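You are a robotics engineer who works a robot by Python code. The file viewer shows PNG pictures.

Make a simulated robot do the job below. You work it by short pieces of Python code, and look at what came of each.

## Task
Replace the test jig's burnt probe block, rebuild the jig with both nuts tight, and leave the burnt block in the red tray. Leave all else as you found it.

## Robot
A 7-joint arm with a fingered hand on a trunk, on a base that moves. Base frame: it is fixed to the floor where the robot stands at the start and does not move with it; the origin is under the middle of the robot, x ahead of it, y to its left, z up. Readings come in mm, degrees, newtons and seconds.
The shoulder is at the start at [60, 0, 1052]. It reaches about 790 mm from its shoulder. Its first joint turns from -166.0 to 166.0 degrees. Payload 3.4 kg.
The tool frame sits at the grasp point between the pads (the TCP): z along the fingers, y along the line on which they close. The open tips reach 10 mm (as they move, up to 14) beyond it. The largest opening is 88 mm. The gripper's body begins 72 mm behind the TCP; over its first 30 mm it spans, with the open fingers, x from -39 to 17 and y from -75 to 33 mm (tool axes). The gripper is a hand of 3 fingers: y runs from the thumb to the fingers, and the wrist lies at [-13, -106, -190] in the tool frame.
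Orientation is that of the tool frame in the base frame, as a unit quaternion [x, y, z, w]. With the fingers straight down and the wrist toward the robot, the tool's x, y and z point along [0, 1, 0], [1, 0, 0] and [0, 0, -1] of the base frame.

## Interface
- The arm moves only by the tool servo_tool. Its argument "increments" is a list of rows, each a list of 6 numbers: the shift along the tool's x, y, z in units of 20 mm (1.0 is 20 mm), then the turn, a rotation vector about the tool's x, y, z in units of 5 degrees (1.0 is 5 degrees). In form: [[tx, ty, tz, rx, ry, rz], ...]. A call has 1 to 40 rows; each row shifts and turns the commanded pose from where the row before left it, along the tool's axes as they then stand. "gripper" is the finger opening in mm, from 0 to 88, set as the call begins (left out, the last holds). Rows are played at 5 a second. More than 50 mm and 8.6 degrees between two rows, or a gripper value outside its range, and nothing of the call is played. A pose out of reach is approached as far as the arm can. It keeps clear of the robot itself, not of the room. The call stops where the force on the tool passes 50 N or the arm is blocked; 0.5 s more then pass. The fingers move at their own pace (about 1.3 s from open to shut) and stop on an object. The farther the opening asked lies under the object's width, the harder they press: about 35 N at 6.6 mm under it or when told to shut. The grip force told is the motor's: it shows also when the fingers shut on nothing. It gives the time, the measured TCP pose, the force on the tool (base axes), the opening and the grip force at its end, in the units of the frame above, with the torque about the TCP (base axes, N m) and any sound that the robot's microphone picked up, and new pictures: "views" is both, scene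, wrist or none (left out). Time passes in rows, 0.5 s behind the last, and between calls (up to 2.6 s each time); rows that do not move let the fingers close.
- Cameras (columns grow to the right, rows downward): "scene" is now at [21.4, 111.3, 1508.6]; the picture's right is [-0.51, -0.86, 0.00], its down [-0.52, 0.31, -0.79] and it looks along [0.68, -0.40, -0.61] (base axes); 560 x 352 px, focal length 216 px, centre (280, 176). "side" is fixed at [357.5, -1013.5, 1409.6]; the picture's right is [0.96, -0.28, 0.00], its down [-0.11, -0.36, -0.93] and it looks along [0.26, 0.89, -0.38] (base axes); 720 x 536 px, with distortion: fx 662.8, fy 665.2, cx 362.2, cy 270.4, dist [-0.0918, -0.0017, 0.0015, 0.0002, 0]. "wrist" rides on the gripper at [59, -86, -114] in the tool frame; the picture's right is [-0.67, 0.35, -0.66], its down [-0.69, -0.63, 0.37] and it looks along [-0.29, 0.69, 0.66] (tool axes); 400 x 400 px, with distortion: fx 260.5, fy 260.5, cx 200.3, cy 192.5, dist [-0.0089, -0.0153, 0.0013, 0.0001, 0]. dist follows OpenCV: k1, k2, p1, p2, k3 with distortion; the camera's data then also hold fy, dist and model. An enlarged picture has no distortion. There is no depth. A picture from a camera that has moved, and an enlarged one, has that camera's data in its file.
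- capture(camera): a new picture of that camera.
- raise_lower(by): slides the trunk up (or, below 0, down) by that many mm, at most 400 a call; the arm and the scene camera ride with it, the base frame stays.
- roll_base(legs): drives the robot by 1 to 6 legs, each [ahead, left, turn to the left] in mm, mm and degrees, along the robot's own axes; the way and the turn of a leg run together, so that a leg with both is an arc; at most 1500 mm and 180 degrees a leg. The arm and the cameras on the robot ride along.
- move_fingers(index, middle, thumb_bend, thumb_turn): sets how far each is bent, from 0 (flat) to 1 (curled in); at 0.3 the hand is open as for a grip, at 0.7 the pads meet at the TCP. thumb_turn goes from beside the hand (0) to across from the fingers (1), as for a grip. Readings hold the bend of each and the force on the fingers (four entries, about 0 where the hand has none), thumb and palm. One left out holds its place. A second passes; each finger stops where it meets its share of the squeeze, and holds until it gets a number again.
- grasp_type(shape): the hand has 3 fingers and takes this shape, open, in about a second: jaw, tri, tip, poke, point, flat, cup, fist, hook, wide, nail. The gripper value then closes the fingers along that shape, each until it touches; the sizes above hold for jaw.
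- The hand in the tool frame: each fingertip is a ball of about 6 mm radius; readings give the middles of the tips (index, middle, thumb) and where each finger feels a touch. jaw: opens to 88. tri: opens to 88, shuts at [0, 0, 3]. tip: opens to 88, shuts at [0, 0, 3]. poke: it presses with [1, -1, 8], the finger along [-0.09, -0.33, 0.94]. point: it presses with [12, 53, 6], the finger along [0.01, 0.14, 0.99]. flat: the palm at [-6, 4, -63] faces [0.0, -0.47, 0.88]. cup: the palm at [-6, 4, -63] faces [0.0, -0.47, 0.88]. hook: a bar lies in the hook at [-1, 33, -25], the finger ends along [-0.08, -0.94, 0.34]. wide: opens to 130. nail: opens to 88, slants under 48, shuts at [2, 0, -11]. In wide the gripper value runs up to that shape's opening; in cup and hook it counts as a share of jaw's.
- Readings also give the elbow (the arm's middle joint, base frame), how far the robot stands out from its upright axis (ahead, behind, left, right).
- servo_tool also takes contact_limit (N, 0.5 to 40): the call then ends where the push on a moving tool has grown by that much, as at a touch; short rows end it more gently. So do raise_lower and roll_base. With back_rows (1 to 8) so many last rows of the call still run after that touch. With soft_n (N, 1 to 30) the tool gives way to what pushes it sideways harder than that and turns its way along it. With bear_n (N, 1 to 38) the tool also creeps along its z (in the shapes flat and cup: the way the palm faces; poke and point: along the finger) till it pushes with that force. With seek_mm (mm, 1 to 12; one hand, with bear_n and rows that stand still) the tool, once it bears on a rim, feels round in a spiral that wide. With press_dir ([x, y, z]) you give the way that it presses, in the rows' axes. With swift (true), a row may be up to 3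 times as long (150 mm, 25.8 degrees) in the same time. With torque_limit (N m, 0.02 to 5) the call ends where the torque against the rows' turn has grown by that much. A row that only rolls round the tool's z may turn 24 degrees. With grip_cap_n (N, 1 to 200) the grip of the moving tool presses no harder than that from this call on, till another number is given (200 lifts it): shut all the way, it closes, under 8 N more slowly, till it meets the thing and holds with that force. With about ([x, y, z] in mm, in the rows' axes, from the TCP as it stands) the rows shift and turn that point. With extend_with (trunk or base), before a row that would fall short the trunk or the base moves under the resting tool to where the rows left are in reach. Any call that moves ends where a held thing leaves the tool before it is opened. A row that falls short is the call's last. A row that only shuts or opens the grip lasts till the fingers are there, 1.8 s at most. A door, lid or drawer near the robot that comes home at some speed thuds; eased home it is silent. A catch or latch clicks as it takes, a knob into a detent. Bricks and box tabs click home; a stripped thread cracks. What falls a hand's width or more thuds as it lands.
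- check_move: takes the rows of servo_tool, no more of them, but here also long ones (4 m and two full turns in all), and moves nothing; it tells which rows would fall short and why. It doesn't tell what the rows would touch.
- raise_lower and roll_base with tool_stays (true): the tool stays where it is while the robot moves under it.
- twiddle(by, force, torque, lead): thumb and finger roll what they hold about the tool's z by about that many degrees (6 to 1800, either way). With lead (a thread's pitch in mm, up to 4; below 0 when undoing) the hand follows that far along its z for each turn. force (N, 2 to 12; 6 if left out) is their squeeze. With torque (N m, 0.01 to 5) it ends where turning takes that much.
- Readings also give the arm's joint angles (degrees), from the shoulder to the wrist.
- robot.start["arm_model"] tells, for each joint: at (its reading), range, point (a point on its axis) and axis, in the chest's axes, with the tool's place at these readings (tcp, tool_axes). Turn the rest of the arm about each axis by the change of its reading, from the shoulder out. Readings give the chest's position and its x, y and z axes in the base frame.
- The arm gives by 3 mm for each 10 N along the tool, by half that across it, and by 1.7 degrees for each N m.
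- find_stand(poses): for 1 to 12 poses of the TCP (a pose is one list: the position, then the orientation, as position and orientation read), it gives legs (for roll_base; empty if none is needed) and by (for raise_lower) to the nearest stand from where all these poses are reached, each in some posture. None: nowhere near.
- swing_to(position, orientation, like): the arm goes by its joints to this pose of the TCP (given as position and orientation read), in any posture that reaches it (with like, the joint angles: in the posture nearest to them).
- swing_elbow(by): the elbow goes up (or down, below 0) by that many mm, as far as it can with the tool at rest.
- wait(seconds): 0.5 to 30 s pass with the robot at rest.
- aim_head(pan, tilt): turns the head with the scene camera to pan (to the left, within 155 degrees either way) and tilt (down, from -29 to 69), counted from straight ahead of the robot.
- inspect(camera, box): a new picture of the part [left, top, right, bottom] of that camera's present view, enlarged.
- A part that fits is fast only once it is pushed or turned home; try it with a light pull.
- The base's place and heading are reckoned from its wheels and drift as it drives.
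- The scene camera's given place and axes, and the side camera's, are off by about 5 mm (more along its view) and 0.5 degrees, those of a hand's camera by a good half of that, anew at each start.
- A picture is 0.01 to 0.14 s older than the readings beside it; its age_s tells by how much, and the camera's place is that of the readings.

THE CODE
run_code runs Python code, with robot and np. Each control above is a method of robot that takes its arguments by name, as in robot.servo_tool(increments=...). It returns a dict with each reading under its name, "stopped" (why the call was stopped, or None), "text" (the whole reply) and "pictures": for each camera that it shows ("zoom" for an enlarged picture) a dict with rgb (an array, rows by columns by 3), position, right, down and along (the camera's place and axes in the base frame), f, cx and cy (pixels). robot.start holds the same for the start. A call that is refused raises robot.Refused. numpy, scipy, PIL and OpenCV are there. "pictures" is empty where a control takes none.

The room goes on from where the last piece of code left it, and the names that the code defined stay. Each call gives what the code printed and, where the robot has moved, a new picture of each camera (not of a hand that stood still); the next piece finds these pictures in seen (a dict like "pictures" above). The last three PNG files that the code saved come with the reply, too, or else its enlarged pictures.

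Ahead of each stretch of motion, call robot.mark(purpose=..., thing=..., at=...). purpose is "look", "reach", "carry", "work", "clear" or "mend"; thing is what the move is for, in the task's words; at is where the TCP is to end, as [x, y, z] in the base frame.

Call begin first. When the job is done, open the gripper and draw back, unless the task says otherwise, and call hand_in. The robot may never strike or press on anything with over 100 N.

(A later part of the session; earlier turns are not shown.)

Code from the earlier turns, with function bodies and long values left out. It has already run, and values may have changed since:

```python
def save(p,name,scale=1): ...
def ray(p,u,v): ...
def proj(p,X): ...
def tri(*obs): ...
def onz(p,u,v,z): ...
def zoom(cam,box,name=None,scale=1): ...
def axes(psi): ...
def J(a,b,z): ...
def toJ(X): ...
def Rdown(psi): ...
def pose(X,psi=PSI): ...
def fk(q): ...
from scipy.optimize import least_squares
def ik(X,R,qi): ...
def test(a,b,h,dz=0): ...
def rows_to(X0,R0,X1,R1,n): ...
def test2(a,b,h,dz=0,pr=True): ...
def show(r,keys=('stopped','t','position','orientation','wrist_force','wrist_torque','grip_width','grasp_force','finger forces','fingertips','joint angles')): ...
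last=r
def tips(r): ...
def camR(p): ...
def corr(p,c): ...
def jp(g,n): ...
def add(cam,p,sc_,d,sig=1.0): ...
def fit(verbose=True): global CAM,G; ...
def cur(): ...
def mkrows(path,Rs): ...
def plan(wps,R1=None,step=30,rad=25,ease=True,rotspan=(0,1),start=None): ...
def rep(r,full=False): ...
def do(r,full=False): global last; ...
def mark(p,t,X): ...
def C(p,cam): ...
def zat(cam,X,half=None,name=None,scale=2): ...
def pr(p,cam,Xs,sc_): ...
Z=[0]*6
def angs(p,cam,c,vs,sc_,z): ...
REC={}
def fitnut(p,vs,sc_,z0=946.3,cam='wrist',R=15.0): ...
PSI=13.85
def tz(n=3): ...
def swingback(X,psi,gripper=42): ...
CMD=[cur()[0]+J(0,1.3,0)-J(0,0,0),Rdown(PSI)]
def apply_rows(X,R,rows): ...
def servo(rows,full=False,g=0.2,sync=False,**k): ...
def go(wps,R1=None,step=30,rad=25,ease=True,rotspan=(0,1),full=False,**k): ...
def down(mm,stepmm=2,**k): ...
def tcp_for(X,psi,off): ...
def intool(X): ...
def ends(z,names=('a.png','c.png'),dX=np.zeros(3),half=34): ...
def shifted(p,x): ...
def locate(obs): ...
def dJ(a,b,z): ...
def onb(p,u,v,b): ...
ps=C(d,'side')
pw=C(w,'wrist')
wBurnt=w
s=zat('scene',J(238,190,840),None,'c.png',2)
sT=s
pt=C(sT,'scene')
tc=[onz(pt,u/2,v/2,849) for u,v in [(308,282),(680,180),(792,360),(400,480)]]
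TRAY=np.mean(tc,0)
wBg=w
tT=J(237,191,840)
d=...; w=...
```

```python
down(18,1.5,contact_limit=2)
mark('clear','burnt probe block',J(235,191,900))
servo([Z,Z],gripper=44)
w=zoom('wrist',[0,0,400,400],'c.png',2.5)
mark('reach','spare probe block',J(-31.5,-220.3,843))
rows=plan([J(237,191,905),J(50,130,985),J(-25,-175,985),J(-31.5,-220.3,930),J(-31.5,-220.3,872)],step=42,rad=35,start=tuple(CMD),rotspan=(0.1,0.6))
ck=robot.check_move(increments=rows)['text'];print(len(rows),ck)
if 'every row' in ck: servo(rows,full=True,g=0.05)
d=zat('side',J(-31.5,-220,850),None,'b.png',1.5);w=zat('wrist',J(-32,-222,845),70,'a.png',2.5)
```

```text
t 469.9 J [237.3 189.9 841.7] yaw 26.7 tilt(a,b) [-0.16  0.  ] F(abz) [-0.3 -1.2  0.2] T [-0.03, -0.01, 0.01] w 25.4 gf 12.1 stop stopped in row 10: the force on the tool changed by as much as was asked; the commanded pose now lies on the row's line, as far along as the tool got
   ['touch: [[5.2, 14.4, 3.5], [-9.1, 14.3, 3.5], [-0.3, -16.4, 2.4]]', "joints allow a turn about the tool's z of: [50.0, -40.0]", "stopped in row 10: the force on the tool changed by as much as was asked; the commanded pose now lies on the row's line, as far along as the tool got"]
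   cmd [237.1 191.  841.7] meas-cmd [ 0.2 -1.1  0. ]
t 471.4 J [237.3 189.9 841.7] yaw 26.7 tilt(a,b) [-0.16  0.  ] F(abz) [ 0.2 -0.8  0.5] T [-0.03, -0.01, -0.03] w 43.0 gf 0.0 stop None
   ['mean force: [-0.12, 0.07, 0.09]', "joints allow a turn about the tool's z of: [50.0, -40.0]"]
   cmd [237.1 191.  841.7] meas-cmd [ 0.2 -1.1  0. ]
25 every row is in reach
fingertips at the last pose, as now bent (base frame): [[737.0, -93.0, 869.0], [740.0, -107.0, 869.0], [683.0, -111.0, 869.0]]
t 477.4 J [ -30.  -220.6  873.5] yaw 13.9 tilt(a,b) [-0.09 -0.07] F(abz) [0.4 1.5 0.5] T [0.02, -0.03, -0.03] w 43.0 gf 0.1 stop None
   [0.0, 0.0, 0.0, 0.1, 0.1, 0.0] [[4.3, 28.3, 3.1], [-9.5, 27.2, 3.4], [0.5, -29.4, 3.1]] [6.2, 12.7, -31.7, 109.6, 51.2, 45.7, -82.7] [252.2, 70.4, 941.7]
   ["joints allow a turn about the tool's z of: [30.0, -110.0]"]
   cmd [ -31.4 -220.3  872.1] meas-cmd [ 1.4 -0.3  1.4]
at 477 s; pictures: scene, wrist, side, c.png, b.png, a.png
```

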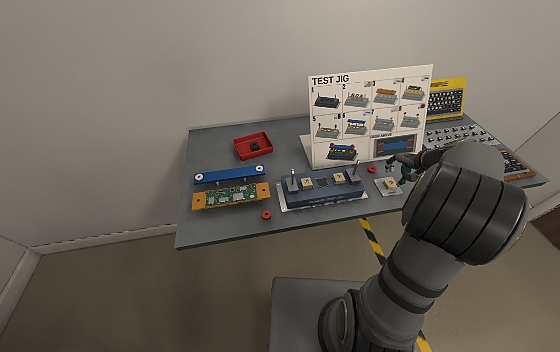

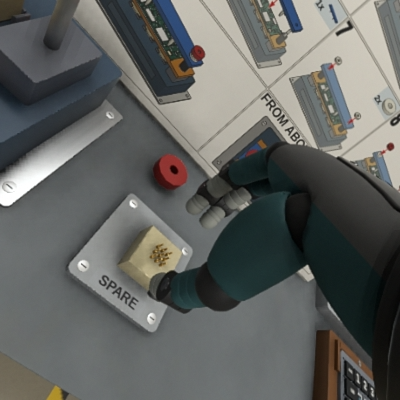

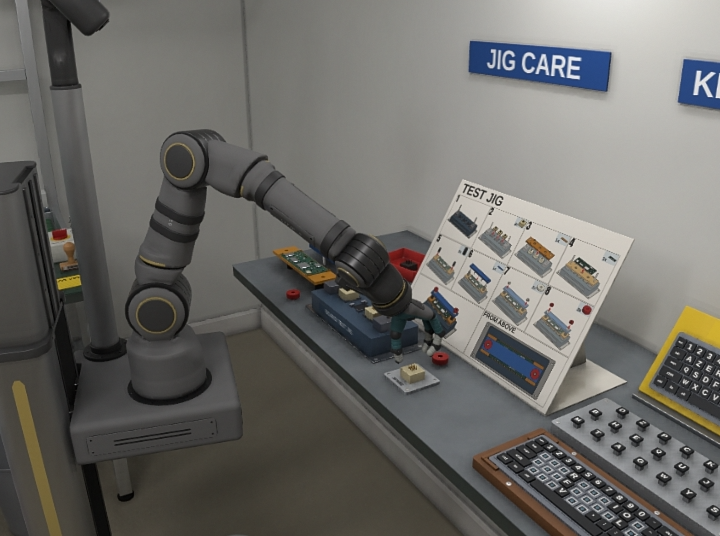

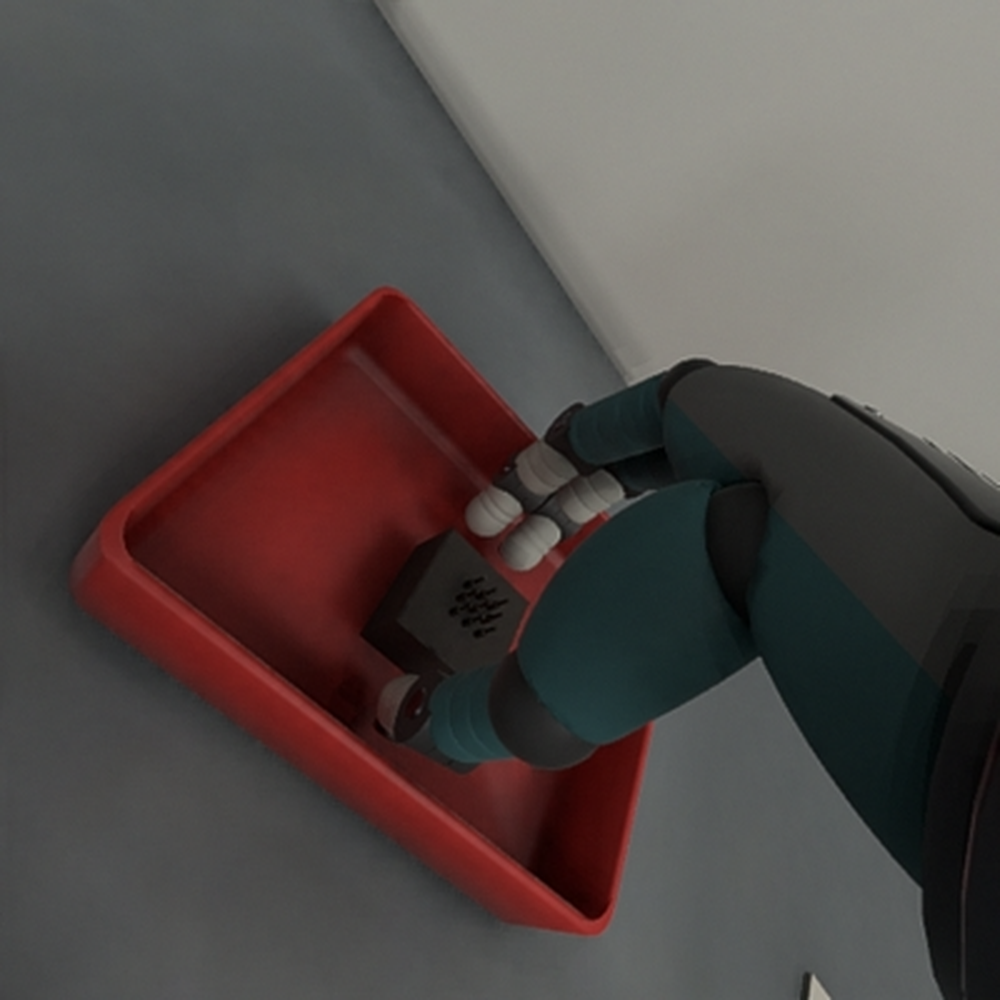

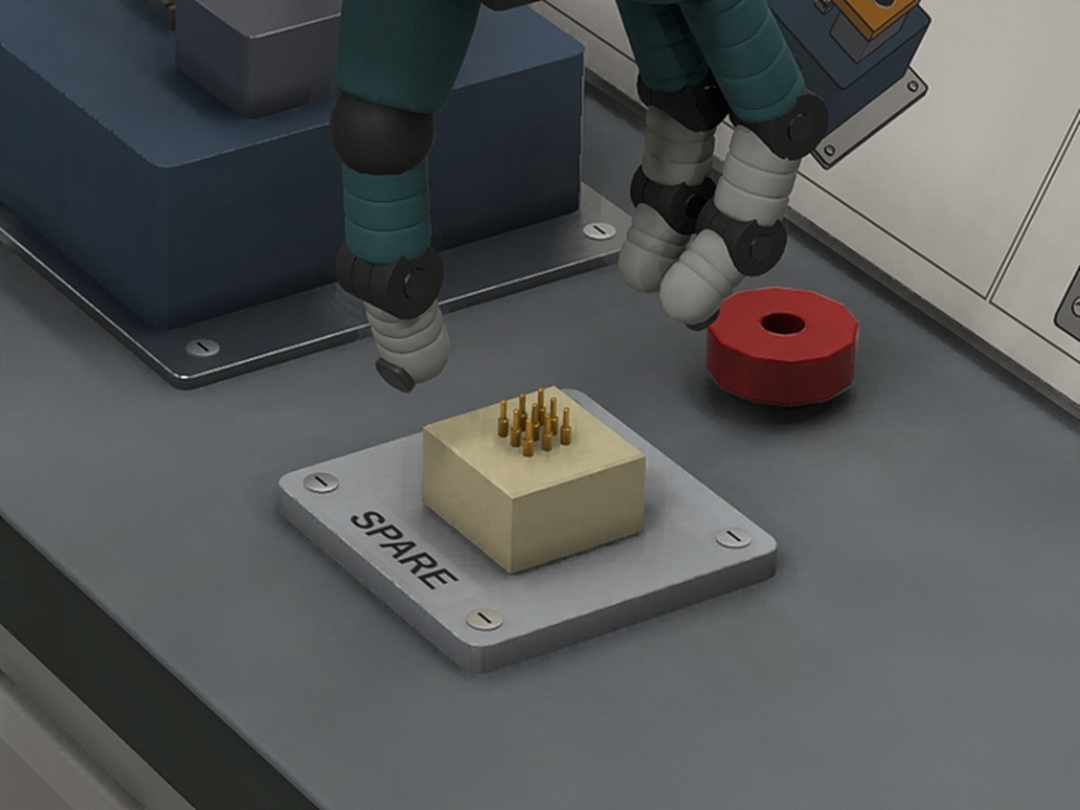

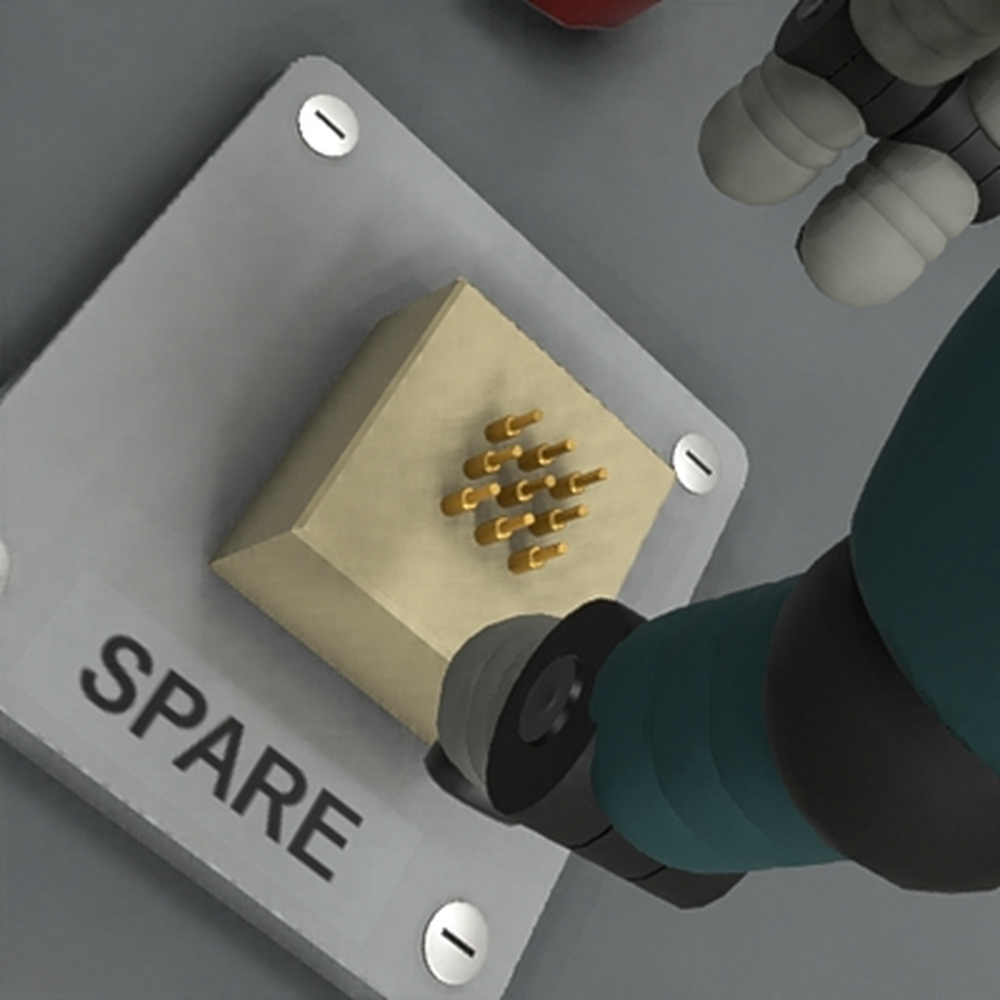

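```python
def fitsq(p,uvs,sc_,z0,h=14.85):
    p=C(p,'wrist');sg=[(-1,1),(1,1),(1,-1),(-1,-1)]
    def f(x):
        A,B=axes(PSI+x[3]);return np.concatenate([proj(p,J(*x[:3])+h*(s_[0]*A+s_[1]*B))-np.array(uv)/sc_ for s_,uv in zip(sg,uvs) if uv])
    c=toJ(onz(p,*(np.mean([u for u in uvs if u],0)/sc_),z0))
    s=least_squares(f,[c[0],c[1],z0,0]);X=J(*s.x[:3]);print('centre',s.x.round(1),'tool',intool(X),'res',s.fun.round(1));return s.x
x=fitsq(w,[(293,531),(464,278),(679,470),None],2.5,844)
print([toJ(onz(C(w,'wrist'),u/2.5,v/2.5,843.8)) for u,v in [(293,531),(464,278),(679,470)]])
print([toJ(onz(C(d,'side'),u/1.5,v/1.5,843.8)) for u,v in [(424,427),(554,387),(645,457),(513,498)]])
```

```text
centre [ -31.9 -222.   845.1    0.1] tool [-1.4 -1.9 28.4] res [ 0.5 -0.  -0.5 -0.5 -0.   0.5]
[array([ -46.3, -207.5,  843.8]), array([ -16.2, -207.7,  843.8]), array([ -16.1, -237.4,  843.8])]
[array([ -48.9, -207.5,  843.8]), array([ -19.2, -207.6,  843.8]), array([ -19.5, -237.7,  843.8]), array([ -49. , -237.2,  843.8])]
at 477 s; pictures: none, as the robot has not moved
```

```python
xb=fitsq(wBg,[(233,540),(423,215),(689,470),None],2.5,878)
Xb,Rb=REC['burnt_grip'][0];print('burnt in tool',Rb.inv().apply(J(*xb[:3])-Xb).round(1))
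mark('reach','spare probe block',J(-31,-220,844))
go([CMD[0]+dJ(-0.6,0.2,-20),CMD[0]+dJ(-0.6,0.2,-28.3)],step=14,g=0.0,contact_limit=5)
servo([Z]*4,gripper=0,grip_cap_n=12,full=True)
d=zat('side',cur()[0],None,'b.png',1.5);w=zat('wrist',cur()[0],60,'a.png',2.5)
```

```text
centre [ -1.2   1.1 878.2   0.8] tool [221.7  28.9  -5. ] res [ 0.4 -0.5 -1.1  0.2  0.7  0.3]
burnt in tool [-0.6 -2.   0.3]
t 479.0 J [ -30.8 -221.2  844.2] yaw 13.9 tilt(a,b) [0. 0.] F(abz) [-0.1  0.  -1. ] T [-0.02, 0.02, 0.0] w 43.0 gf 0.0 stop None
   ["joints allow a turn about the tool's z of: [30.0, -130.0]"]
   cmd [ -32.  -220.1  843.8] meas-cmd [ 1.2 -1.1  0.4]
t 480.6 J [ -31.  -220.8  843.8] yaw 13.9 tilt(a,b) [-0.09 -0.07] F(abz) [ 0.3 -0.1  0.8] T [0.04, -0.03, -0.03] w 27.0 gf 12.1 stop None
   [7.3, 3.3, 0.1, 0.1, 10.7, 0.0] [[4.3, 19.1, 2.6], [-8.9, 18.4, 3.1], [0.1, -18.9, 2.3]] [7.9, 15.4, -30.0, 112.0, 56.6, 43.0, -88.7] [252.2, 70.4, 941.7]
   ['mean force: [0.01, 0.24, 0.11]', 'touch: [[4.9, 14.0, 3.0], [-8.8, 14.7, 2.7], [-0.5, -15.5, 2.5]]', "joints allow a turn about the tool's z of: [30.0, -130.0]"]
   cmd [ -32.  -220.1  843.8] meas-cmd [ 1.  -0.7  0. ]
at 481 s; pictures: scene, wrist, side, b.png, a.png
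```

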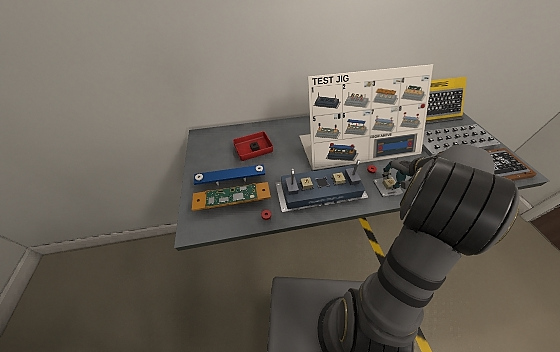

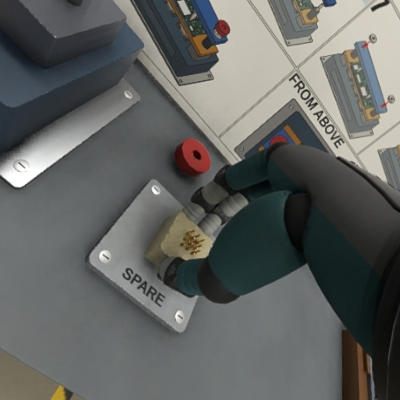

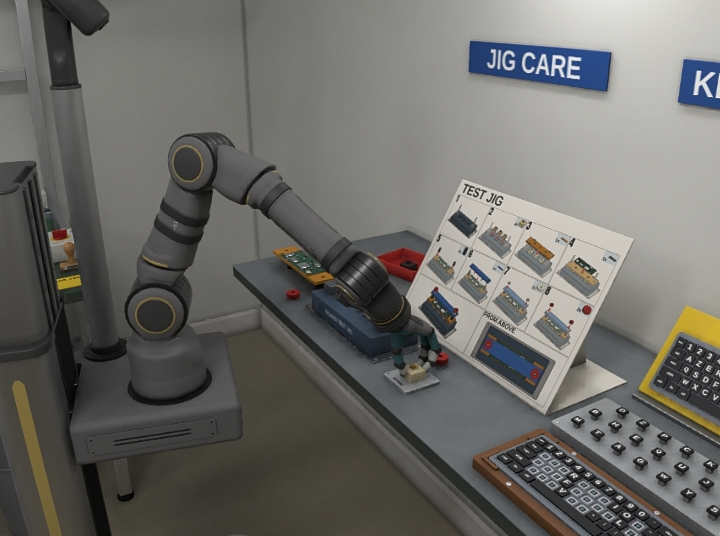

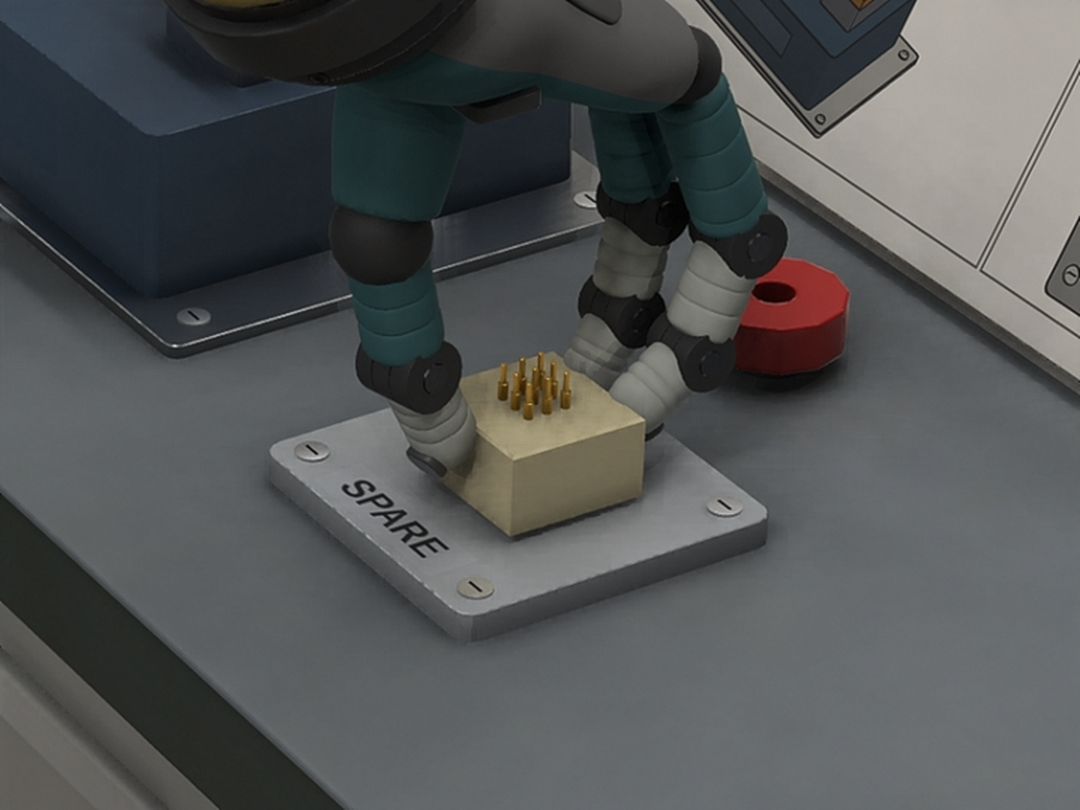

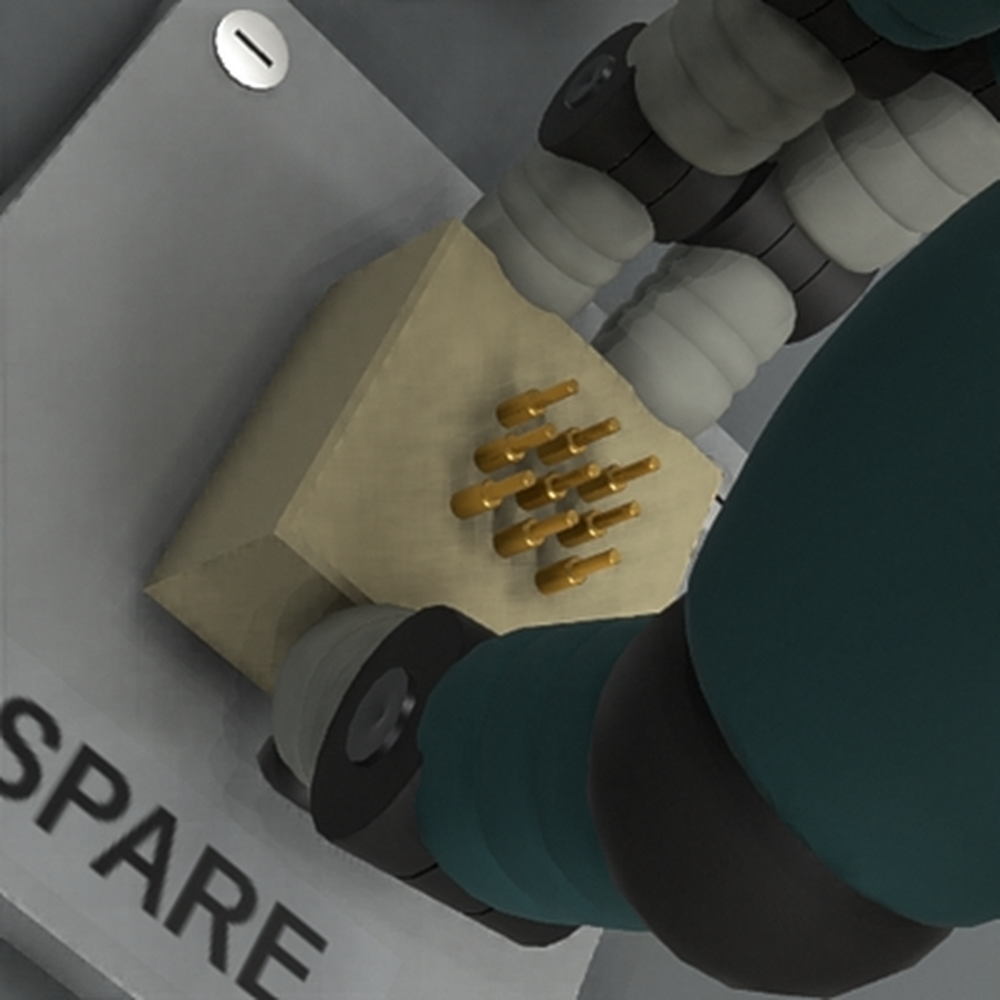

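```python
xs=fitsq(w,[(276,532),(457,219),(723,472),None],2.5,844)
mark('carry','spare probe block',J(-0.3,2,877))
x0=toJ(CMD[0])
rows=plan([J(x0[0],x0[1],900),J(-20,-160,982),J(-0.8,-40,982),J(-0.8,2.4,940),J(-0.8,2.4,887)],step=38,rad=30,start=tuple(CMD))
servo(rows,full=True,g=0.05)
d=zat('side',J(0,0,880),None,'b.png',1.5);w=zat('wrist',J(0,0,872),70,'a.png',2.5)
```

```text
centre [ -30.1 -222.1  843.8    0.4] tool [-1.3  1.  -0. ] res [-0.2  0.1  0.4 -0.  -0.2 -0.1]
t 484.3 J [  0.6   1.3 885.9] yaw 13.9 tilt(a,b) [-0.09 -0.07] F(abz) [ 0.2 -0.3  0.2] T [-0.01, 0.0, 0.0] w 26.8 gf 12.4 stop None
   [6.9, 3.5, 0.0, 0.1, 10.5, 0.1] [[4.3, 19.1, 2.6], [-8.9, 18.4, 3.1], [0.1, -18.9, 2.3]] [-9.9, -9.2, -7.0, 129.7, 14.4, 23.7, -22.7] [252.1, 70.7, 941.7]
   ['touch: [[5.7, 15.3, 3.0], [-8.6, 15.1, 3.7], [0.5, -15.3, 1.8]]', "joints allow a turn about the tool's z of: [0.0, 0.0]"]
   cmd [ -0.7   2.3 886.9] meas-cmd [ 1.3 -1.  -1. ]
at 484 s; pictures: scene, wrist, side, b.png, a.png
```

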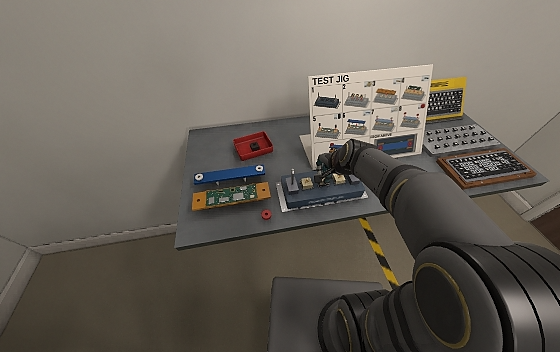

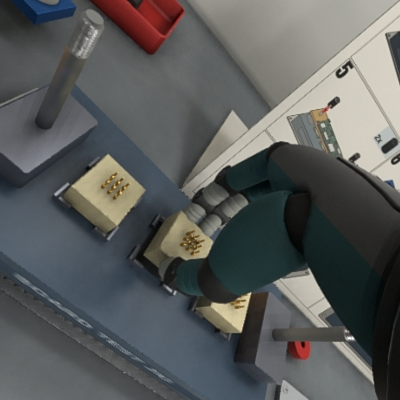

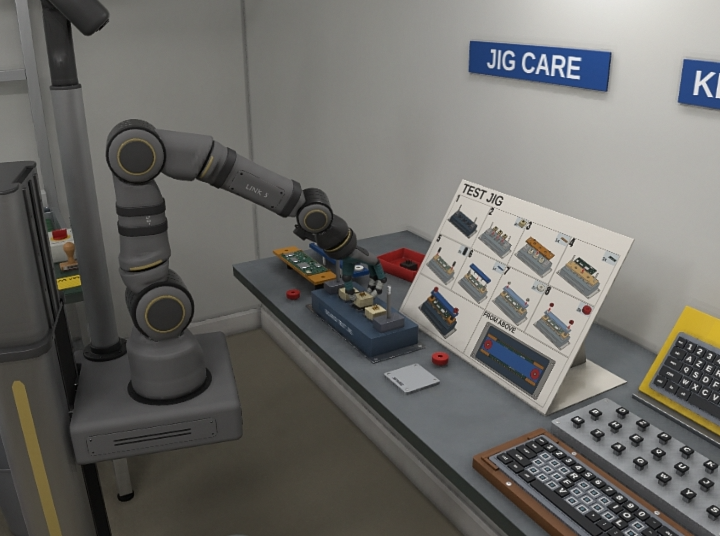

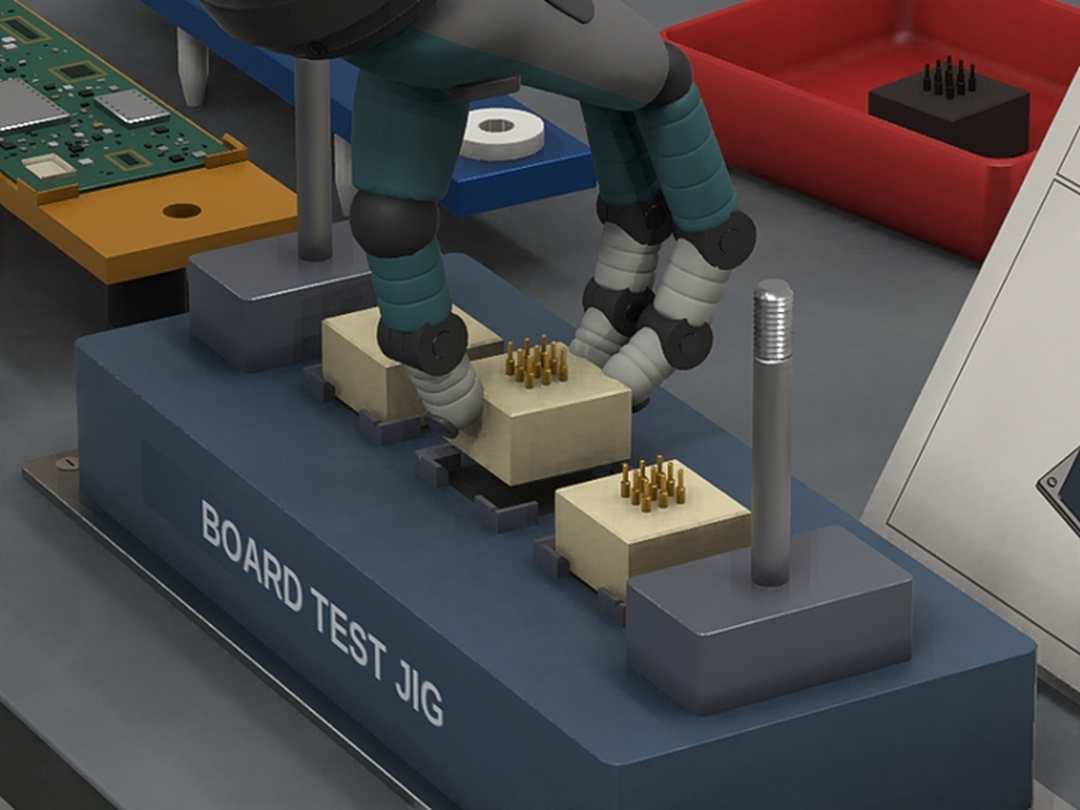

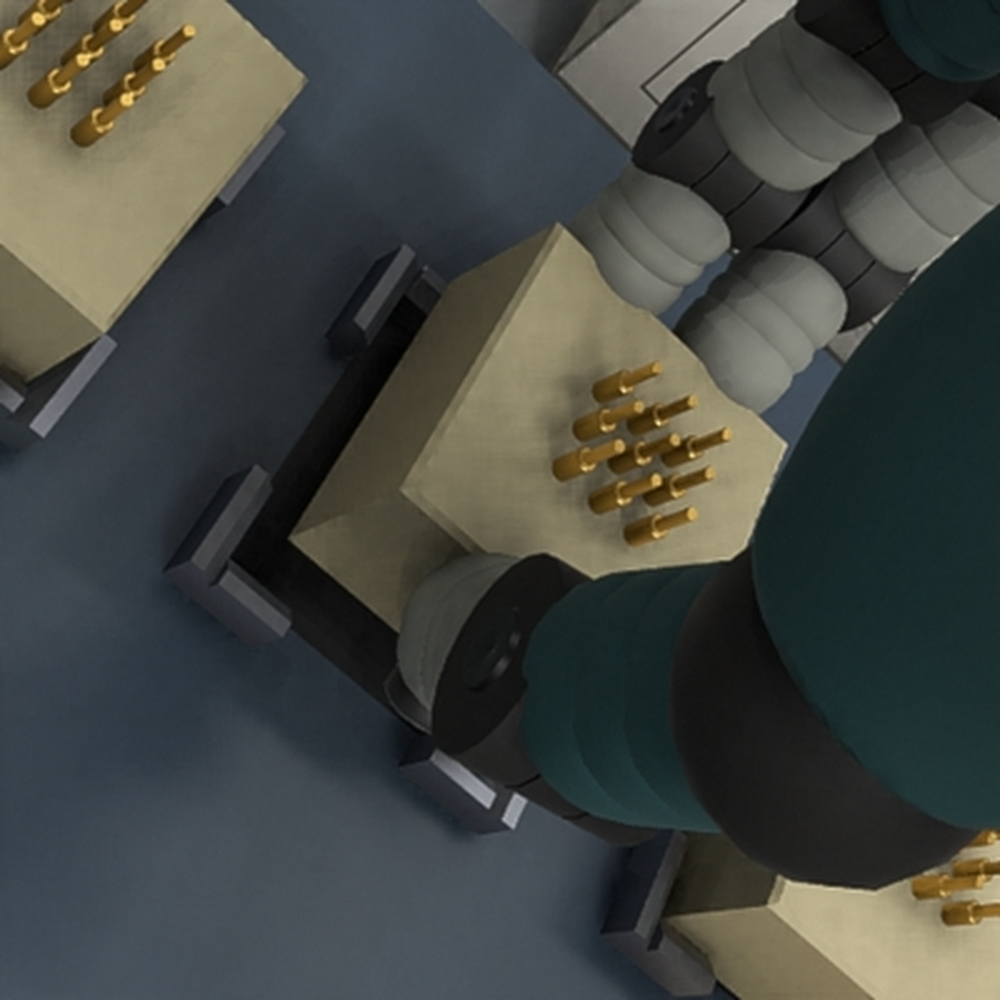

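```python
ps=C(d,'side');pw=C(w,'wrist')
xs=fitsq(w,[(401,491),(557,223),(788,443),None],2.5,886)
print('side at z',[toJ(onz(ps,u/1.5,v/1.5,885.7)) for u,v in [(511,416),(632,386)]])
print('tri RB',toJ(tri((pw,788/2.5,443/2.5),(ps,632/1.5,386/1.5))[0]))
# neighbour corners seen now and before, to tie the two wrist views together
pb=C(wBurnt,'wrist')
for k,a,b in [('L-blk RB',(309,79),(342,237)),('L-blk RF',(106,332),(202,402)),('R-blk LF',(772,905),None)]:
    print(k,toJ(onz(pw,a[0]/2.5,a[1]/2.5,877.5)),toJ(onz(pb,b[0]/2.5,b[1]/2.5,877.5)) if b else '')
print('burnt',[toJ(onz(pb,u/2.5,v/2.5,877.5)) for u,v in [(343,524),(464,348),(611,484)]])
print('spare',[toJ(onz(pw,u/2.5,v/2.5,885.7)) for u,v in [(401,491),(557,223),(788,443)]])
```

```text
centre [  0.5  -0.8 885.8  -0. ] tool [-2.1 -0.2  0.1] res [-0.4  0.3  0.9 -0.1 -0.5 -0.3]
side at z [array([-14.5, -14. , 885.7]), array([ 15.9, -13.7, 885.7])]
tri RB [ 14.9 -15.4 886.5]
L-blk RB [ 14.7  37.  877.5] [ 13.7  38.1 877.5]
L-blk RF [-15.4  37.2 877.5] [-15.9  38.3 877.5]
R-blk LF [-15.7 -37.4 877.5] 
burnt [array([-16.5,  16.2, 877.5]), array([ 13.7,  15.8, 877.5]), array([ 13.4, -13.5, 877.5])]
spare [array([-14.2,  14. , 885.7]), array([ 15.2,  14.1, 885.7]), array([ 15.5, -15.9, 885.7])]
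at 484 s; pictures: none, as the robot has not moved
```

```python
mark('carry','spare probe block',J(-0.6,2.2,877.5))
rows=plan([CMD[0]+dJ(-0.7,0.5,-2),CMD[0]+dJ(-0.7,0.5,-13)],step=1.2,ease=False,start=tuple(CMD))
servo(rows,contact_limit=3,full=True)
d=zat('side',J(0,0,880),None,'b.png',1.5);w=zat('wrist',J(0,0,872),70,'a.png',2.5)
```

```text
t 486.6 J [ -2.    3.1 879.7] yaw 13.9 tilt(a,b) [-0.02 -0.16] F(abz) [ 1.3 -0.7  1.7] T [0.0, 0.0, 0.01] w 26.8 gf 12.3 stop stopped in row 9: the force on the tool changed by as much as was asked; the commanded pose now lies on the row's line, as far along as the tool got
   [7.5, 4.0, 0.0, 0.0, 10.3, 0.0] [[4.3, 19.1, 2.6], [-8.9, 18.4, 3.1], [-0.3, -17.8, 1.9]] [-10.1, -9.2, -6.9, 130.9, 14.6, 22.5, -22.8] [252.1, 70.7, 941.6]
   ['touch: [[4.8, 15.3, 3.5], [-8.9, 15.3, 2.9], [-0.1, -14.2, 0.9]]', "joints allow a turn about the tool's z of: [0.0, 0.0]", "stopped in row 9: the force on the tool changed by as much as was asked; the commanded pose now lies on the row's line, as far along as the tool got"]
   cmd [ -1.1   2.6 879.6] meas-cmd [-0.9  0.5  0.1]
at 487 s; pictures: scene, wrist, side, b.png, a.png
```

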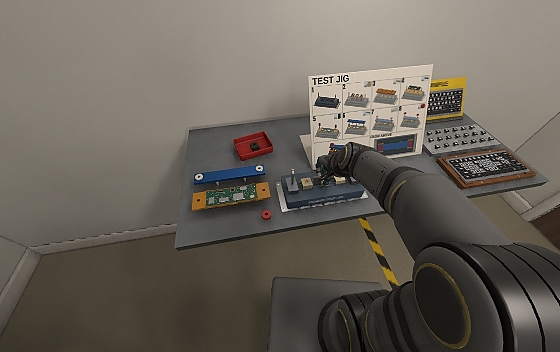

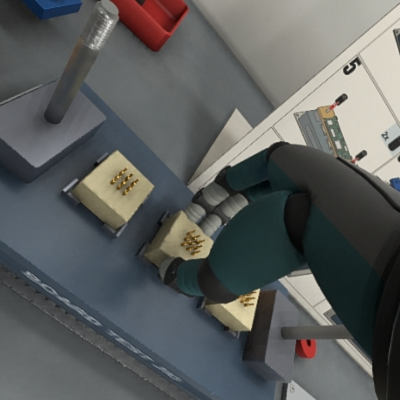

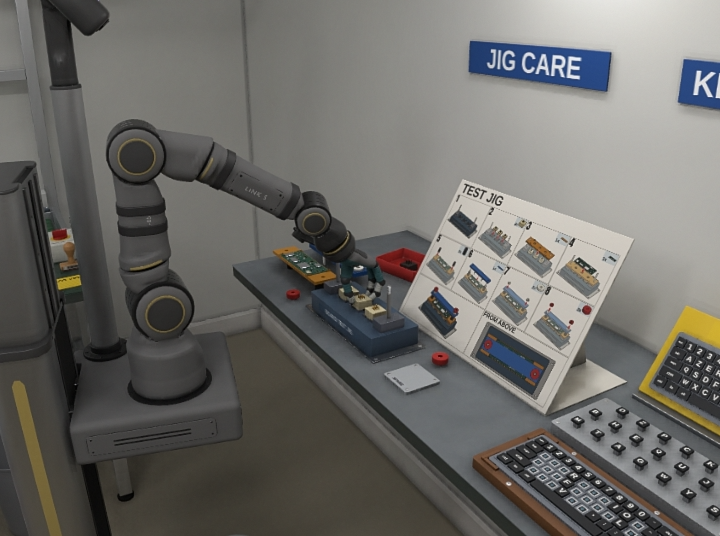

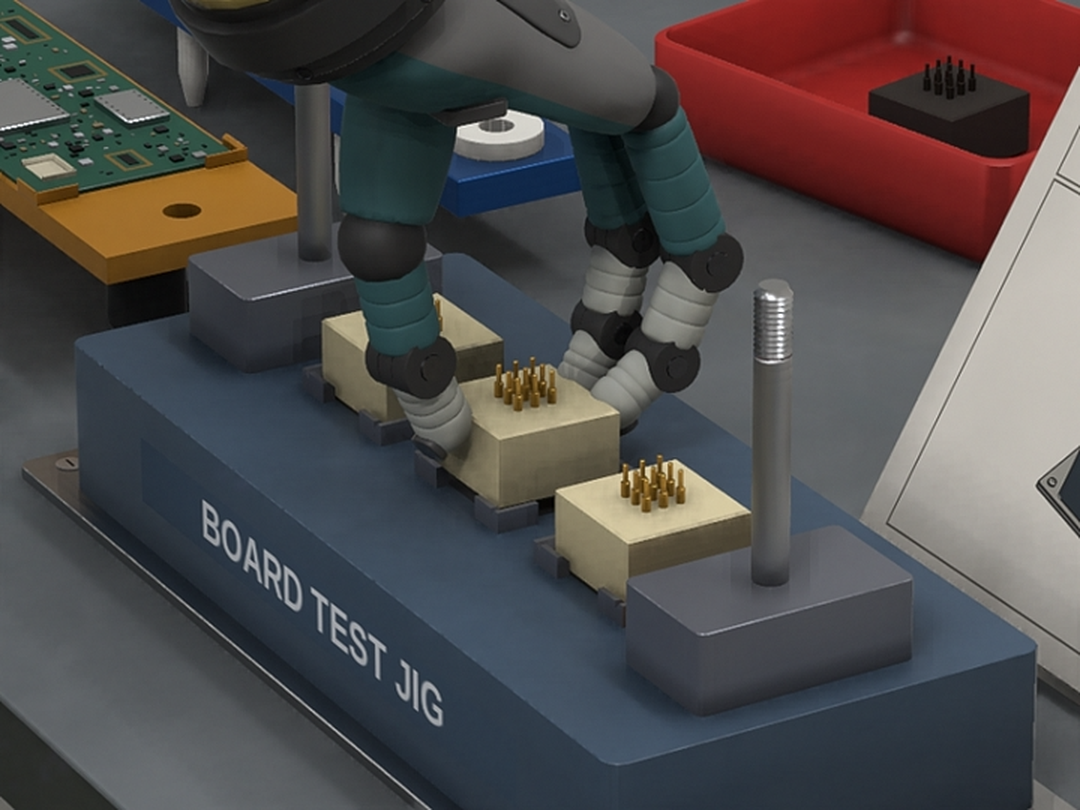

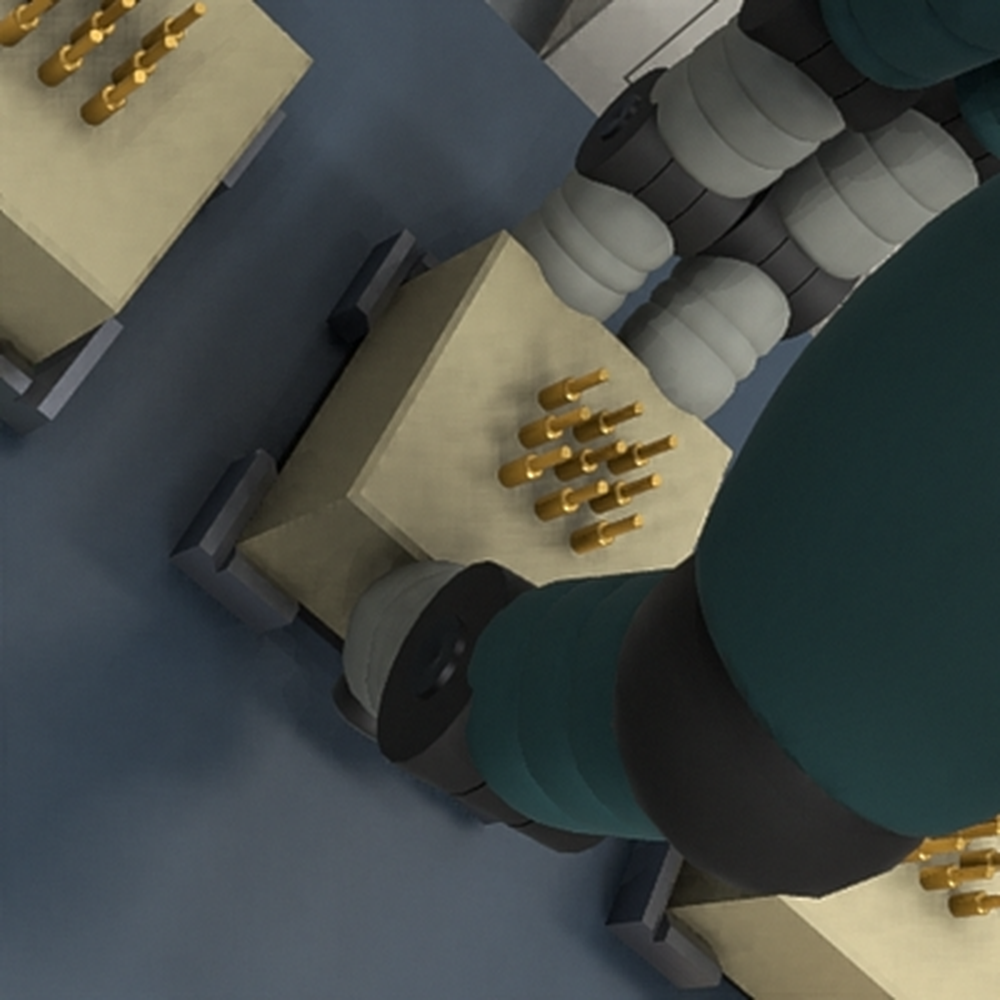

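```python
mark('work','spare probe block',J(0,2,877))
rows=plan([CMD[0]+dJ(1.1,-0.4,-0.5),CMD[0]+dJ(1.1,-0.4,-6)],step=0.8,ease=False,start=tuple(CMD))
servo(rows,contact_limit=4,full=True)
d=zat('side',J(0,0,880),None,'b.png',1.5);w=zat('wrist',J(0,0,872),70,'a.png',2.5)
```

```text
t 488.7 J [ -0.5   3.2 877.7] yaw 14.0 tilt(a,b) [0. 0.] F(abz) [-0.9  0.   1.4] T [-0.03, -0.03, 0.02] w 26.8 gf 11.9 stop stopped in row 8: the force on the tool changed by as much as was asked; the commanded pose now lies on the row's line, as far along as the tool got
   [7.4, 3.9, 0.0, 0.0, 11.5, 0.0] [[4.7, 18.4, 2.5], [-8.9, 18.4, 3.1], [-0.1, -18.9, 1.5]] [-10.3, -8.6, -7.3, 130.9, 15.4, 22.0, -23.8] [251.9, 70.8, 941.7]
   ['touch: [[4.2, 15.3, 2.9], [-8.8, 15.1, 3.2], [-0.4, -15.0, 1.6]]', "joints allow a turn about the tool's z of: [0.0, 0.0]", "stopped in row 8: the force on the tool changed by as much as was asked; the commanded pose now lies on the row's line, as far along as the tool got"]
   cmd [ -0.8   2.5 877.7] meas-cmd [0.3 0.7 0. ]
at 489 s; pictures: scene, wrist, side, b.png, a.png
```

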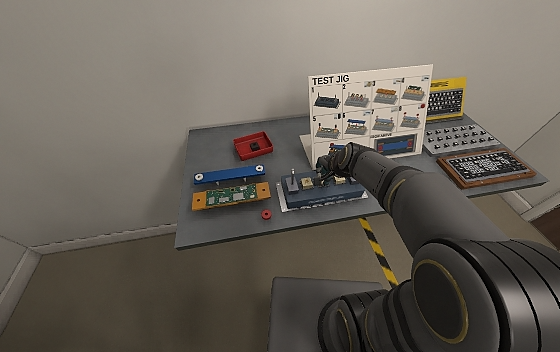

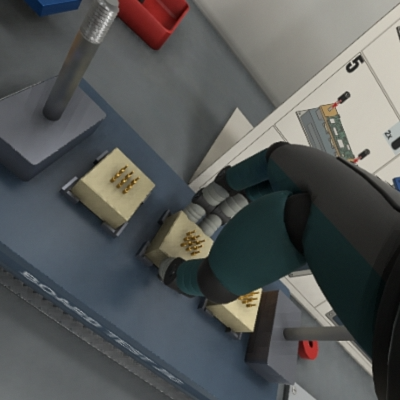

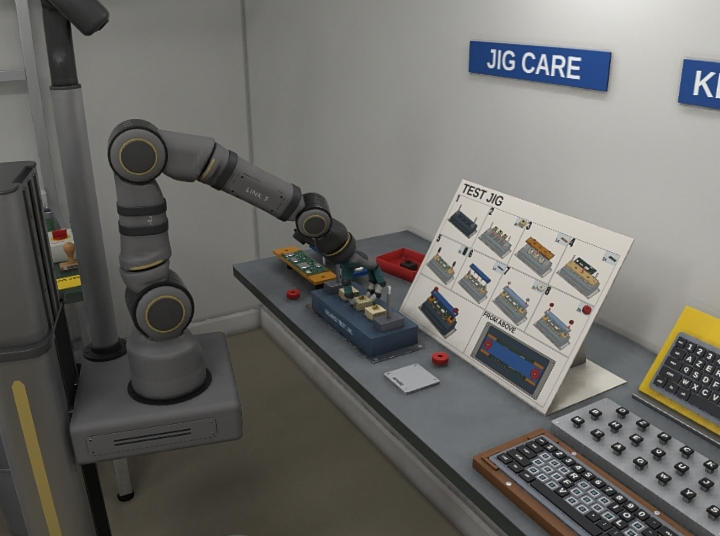

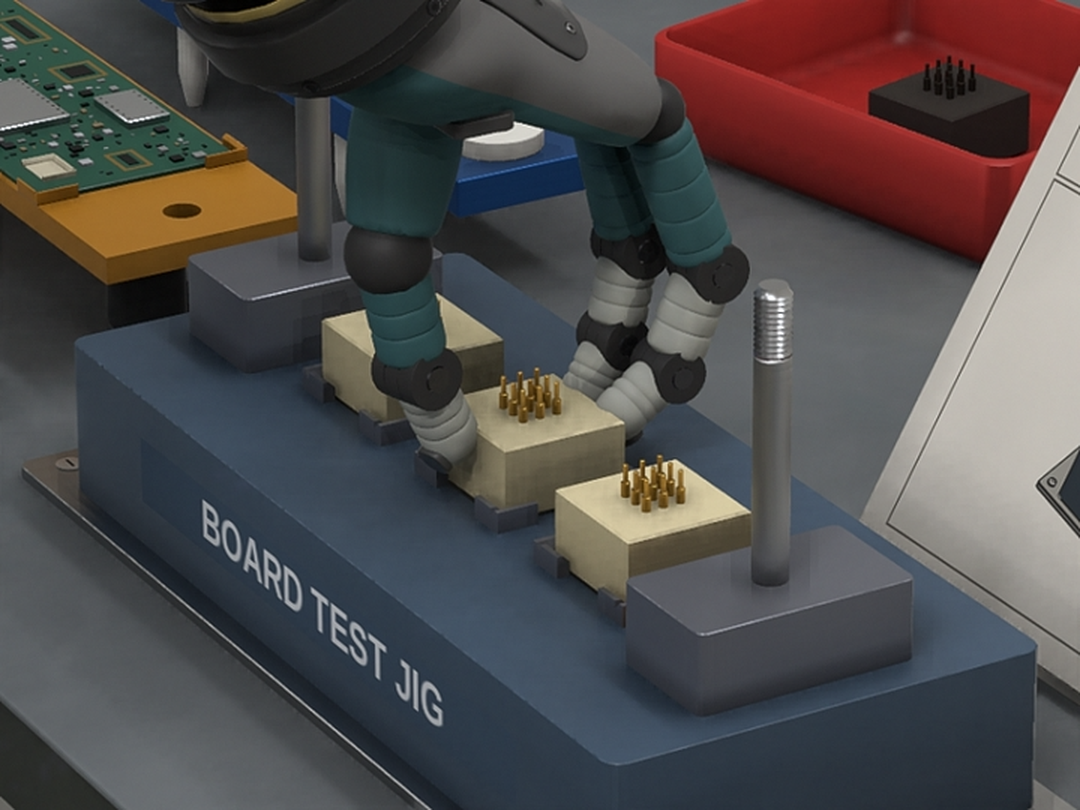

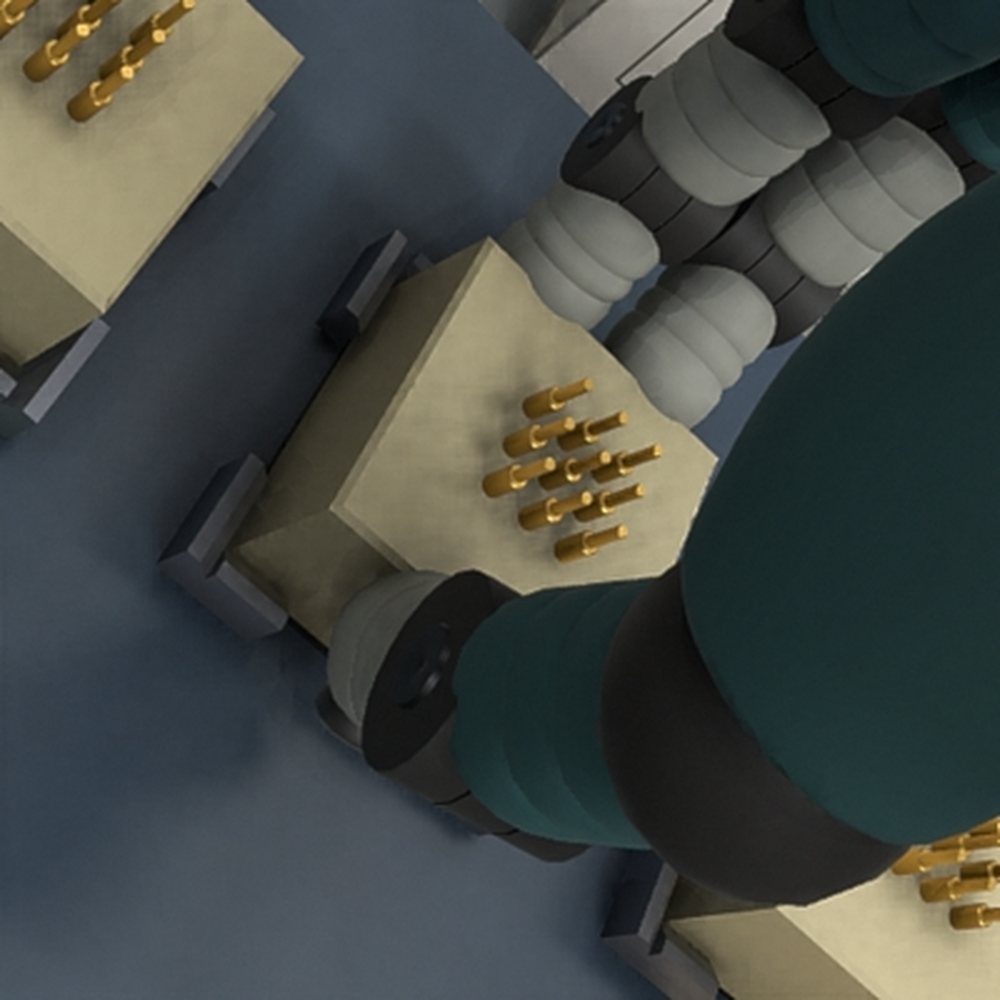

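```python
mark('clear','spare probe block',J(-0.8,2.5,930))
servo([Z,Z],gripper=46)
mark('reach','orange plate',J(10.7,283,854.5))
go([J(-0.8,2.5,945),J(0,45,978),J(8,200,978),J(10.7,283,920),J(10.7,283,874)],rad=30,step=38,full=True,gripper=46,g=0.05) if False else None
go([J(-0.8,2.5,905)],step=25,g=0.05)
dBlk=zat('side',J(0,0,880),None,'c.png',1.5)
go([J(-0.8,5,950),J(0,45,978),J(8,200,978),J(10.7,283,920),J(10.7,283,874)],rad=30,step=38,full=True,gripper=70,g=0.05)
d=zat('side',J(10,283,856),None,'b.png',1.5);w=zoom('wrist',[0,0,400,400],'a.png',2.5)
```

```text
t 490.2 J [ -0.4   3.  877.2] yaw 13.9 tilt(a,b) [-0.09 -0.07] F(abz) [0.  0.6 0.6] T [0.03, 0.03, 0.02] w 45.0 gf 0.0 stop None
   ['mean force: [0.14, 0.35, 0.62]', "joints allow a turn about the tool's z of: [0.0, 0.0]"]
   cmd [ -0.8   2.5 877.7] meas-cmd [ 0.4  0.5 -0.5]
t 491.2 J [ -0.9   2.4 903.6] yaw 13.9 tilt(a,b) [-0.02 -0.16] F(abz) [ 0.  -0.3 -0.1] T [0.01, 0.04, -0.02] w 45.1 gf 0.0 stop None
   ["joints allow a turn about the tool's z of: [0.0, -160.0]"]
   cmd [ -0.8   2.5 904.9] meas-cmd [-0.1 -0.1 -1.3]
t 495.1 J [ 10.  283.2 874.4] yaw 13.9 tilt(a,b) [-0.18 -0.14] F(abz) [ 0.2 -0.3  0.8] T [0.03, -0.02, 0.01] w 68.7 gf 0.0 stop None
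   [0.1, 0.1, 0.0, 0.0, 0.1, 0.0] [[5.5, 40.4, 2.7], [-8.9, 40.9, 3.0], [-1.0, -41.7, 2.0]] [-19.2, 11.6, 36.3, 111.2, -49.7, 39.5, 73.1] [251.9, 70.7, 942.8]
   ["joints allow a turn about the tool's z of: [110.0, -20.0]"]
   cmd [ 10.7 283.  874. ] meas-cmd [-0.7  0.2  0.4]
at 495 s; pictures: scene, wrist, side, c.png, b.png, a.png
```

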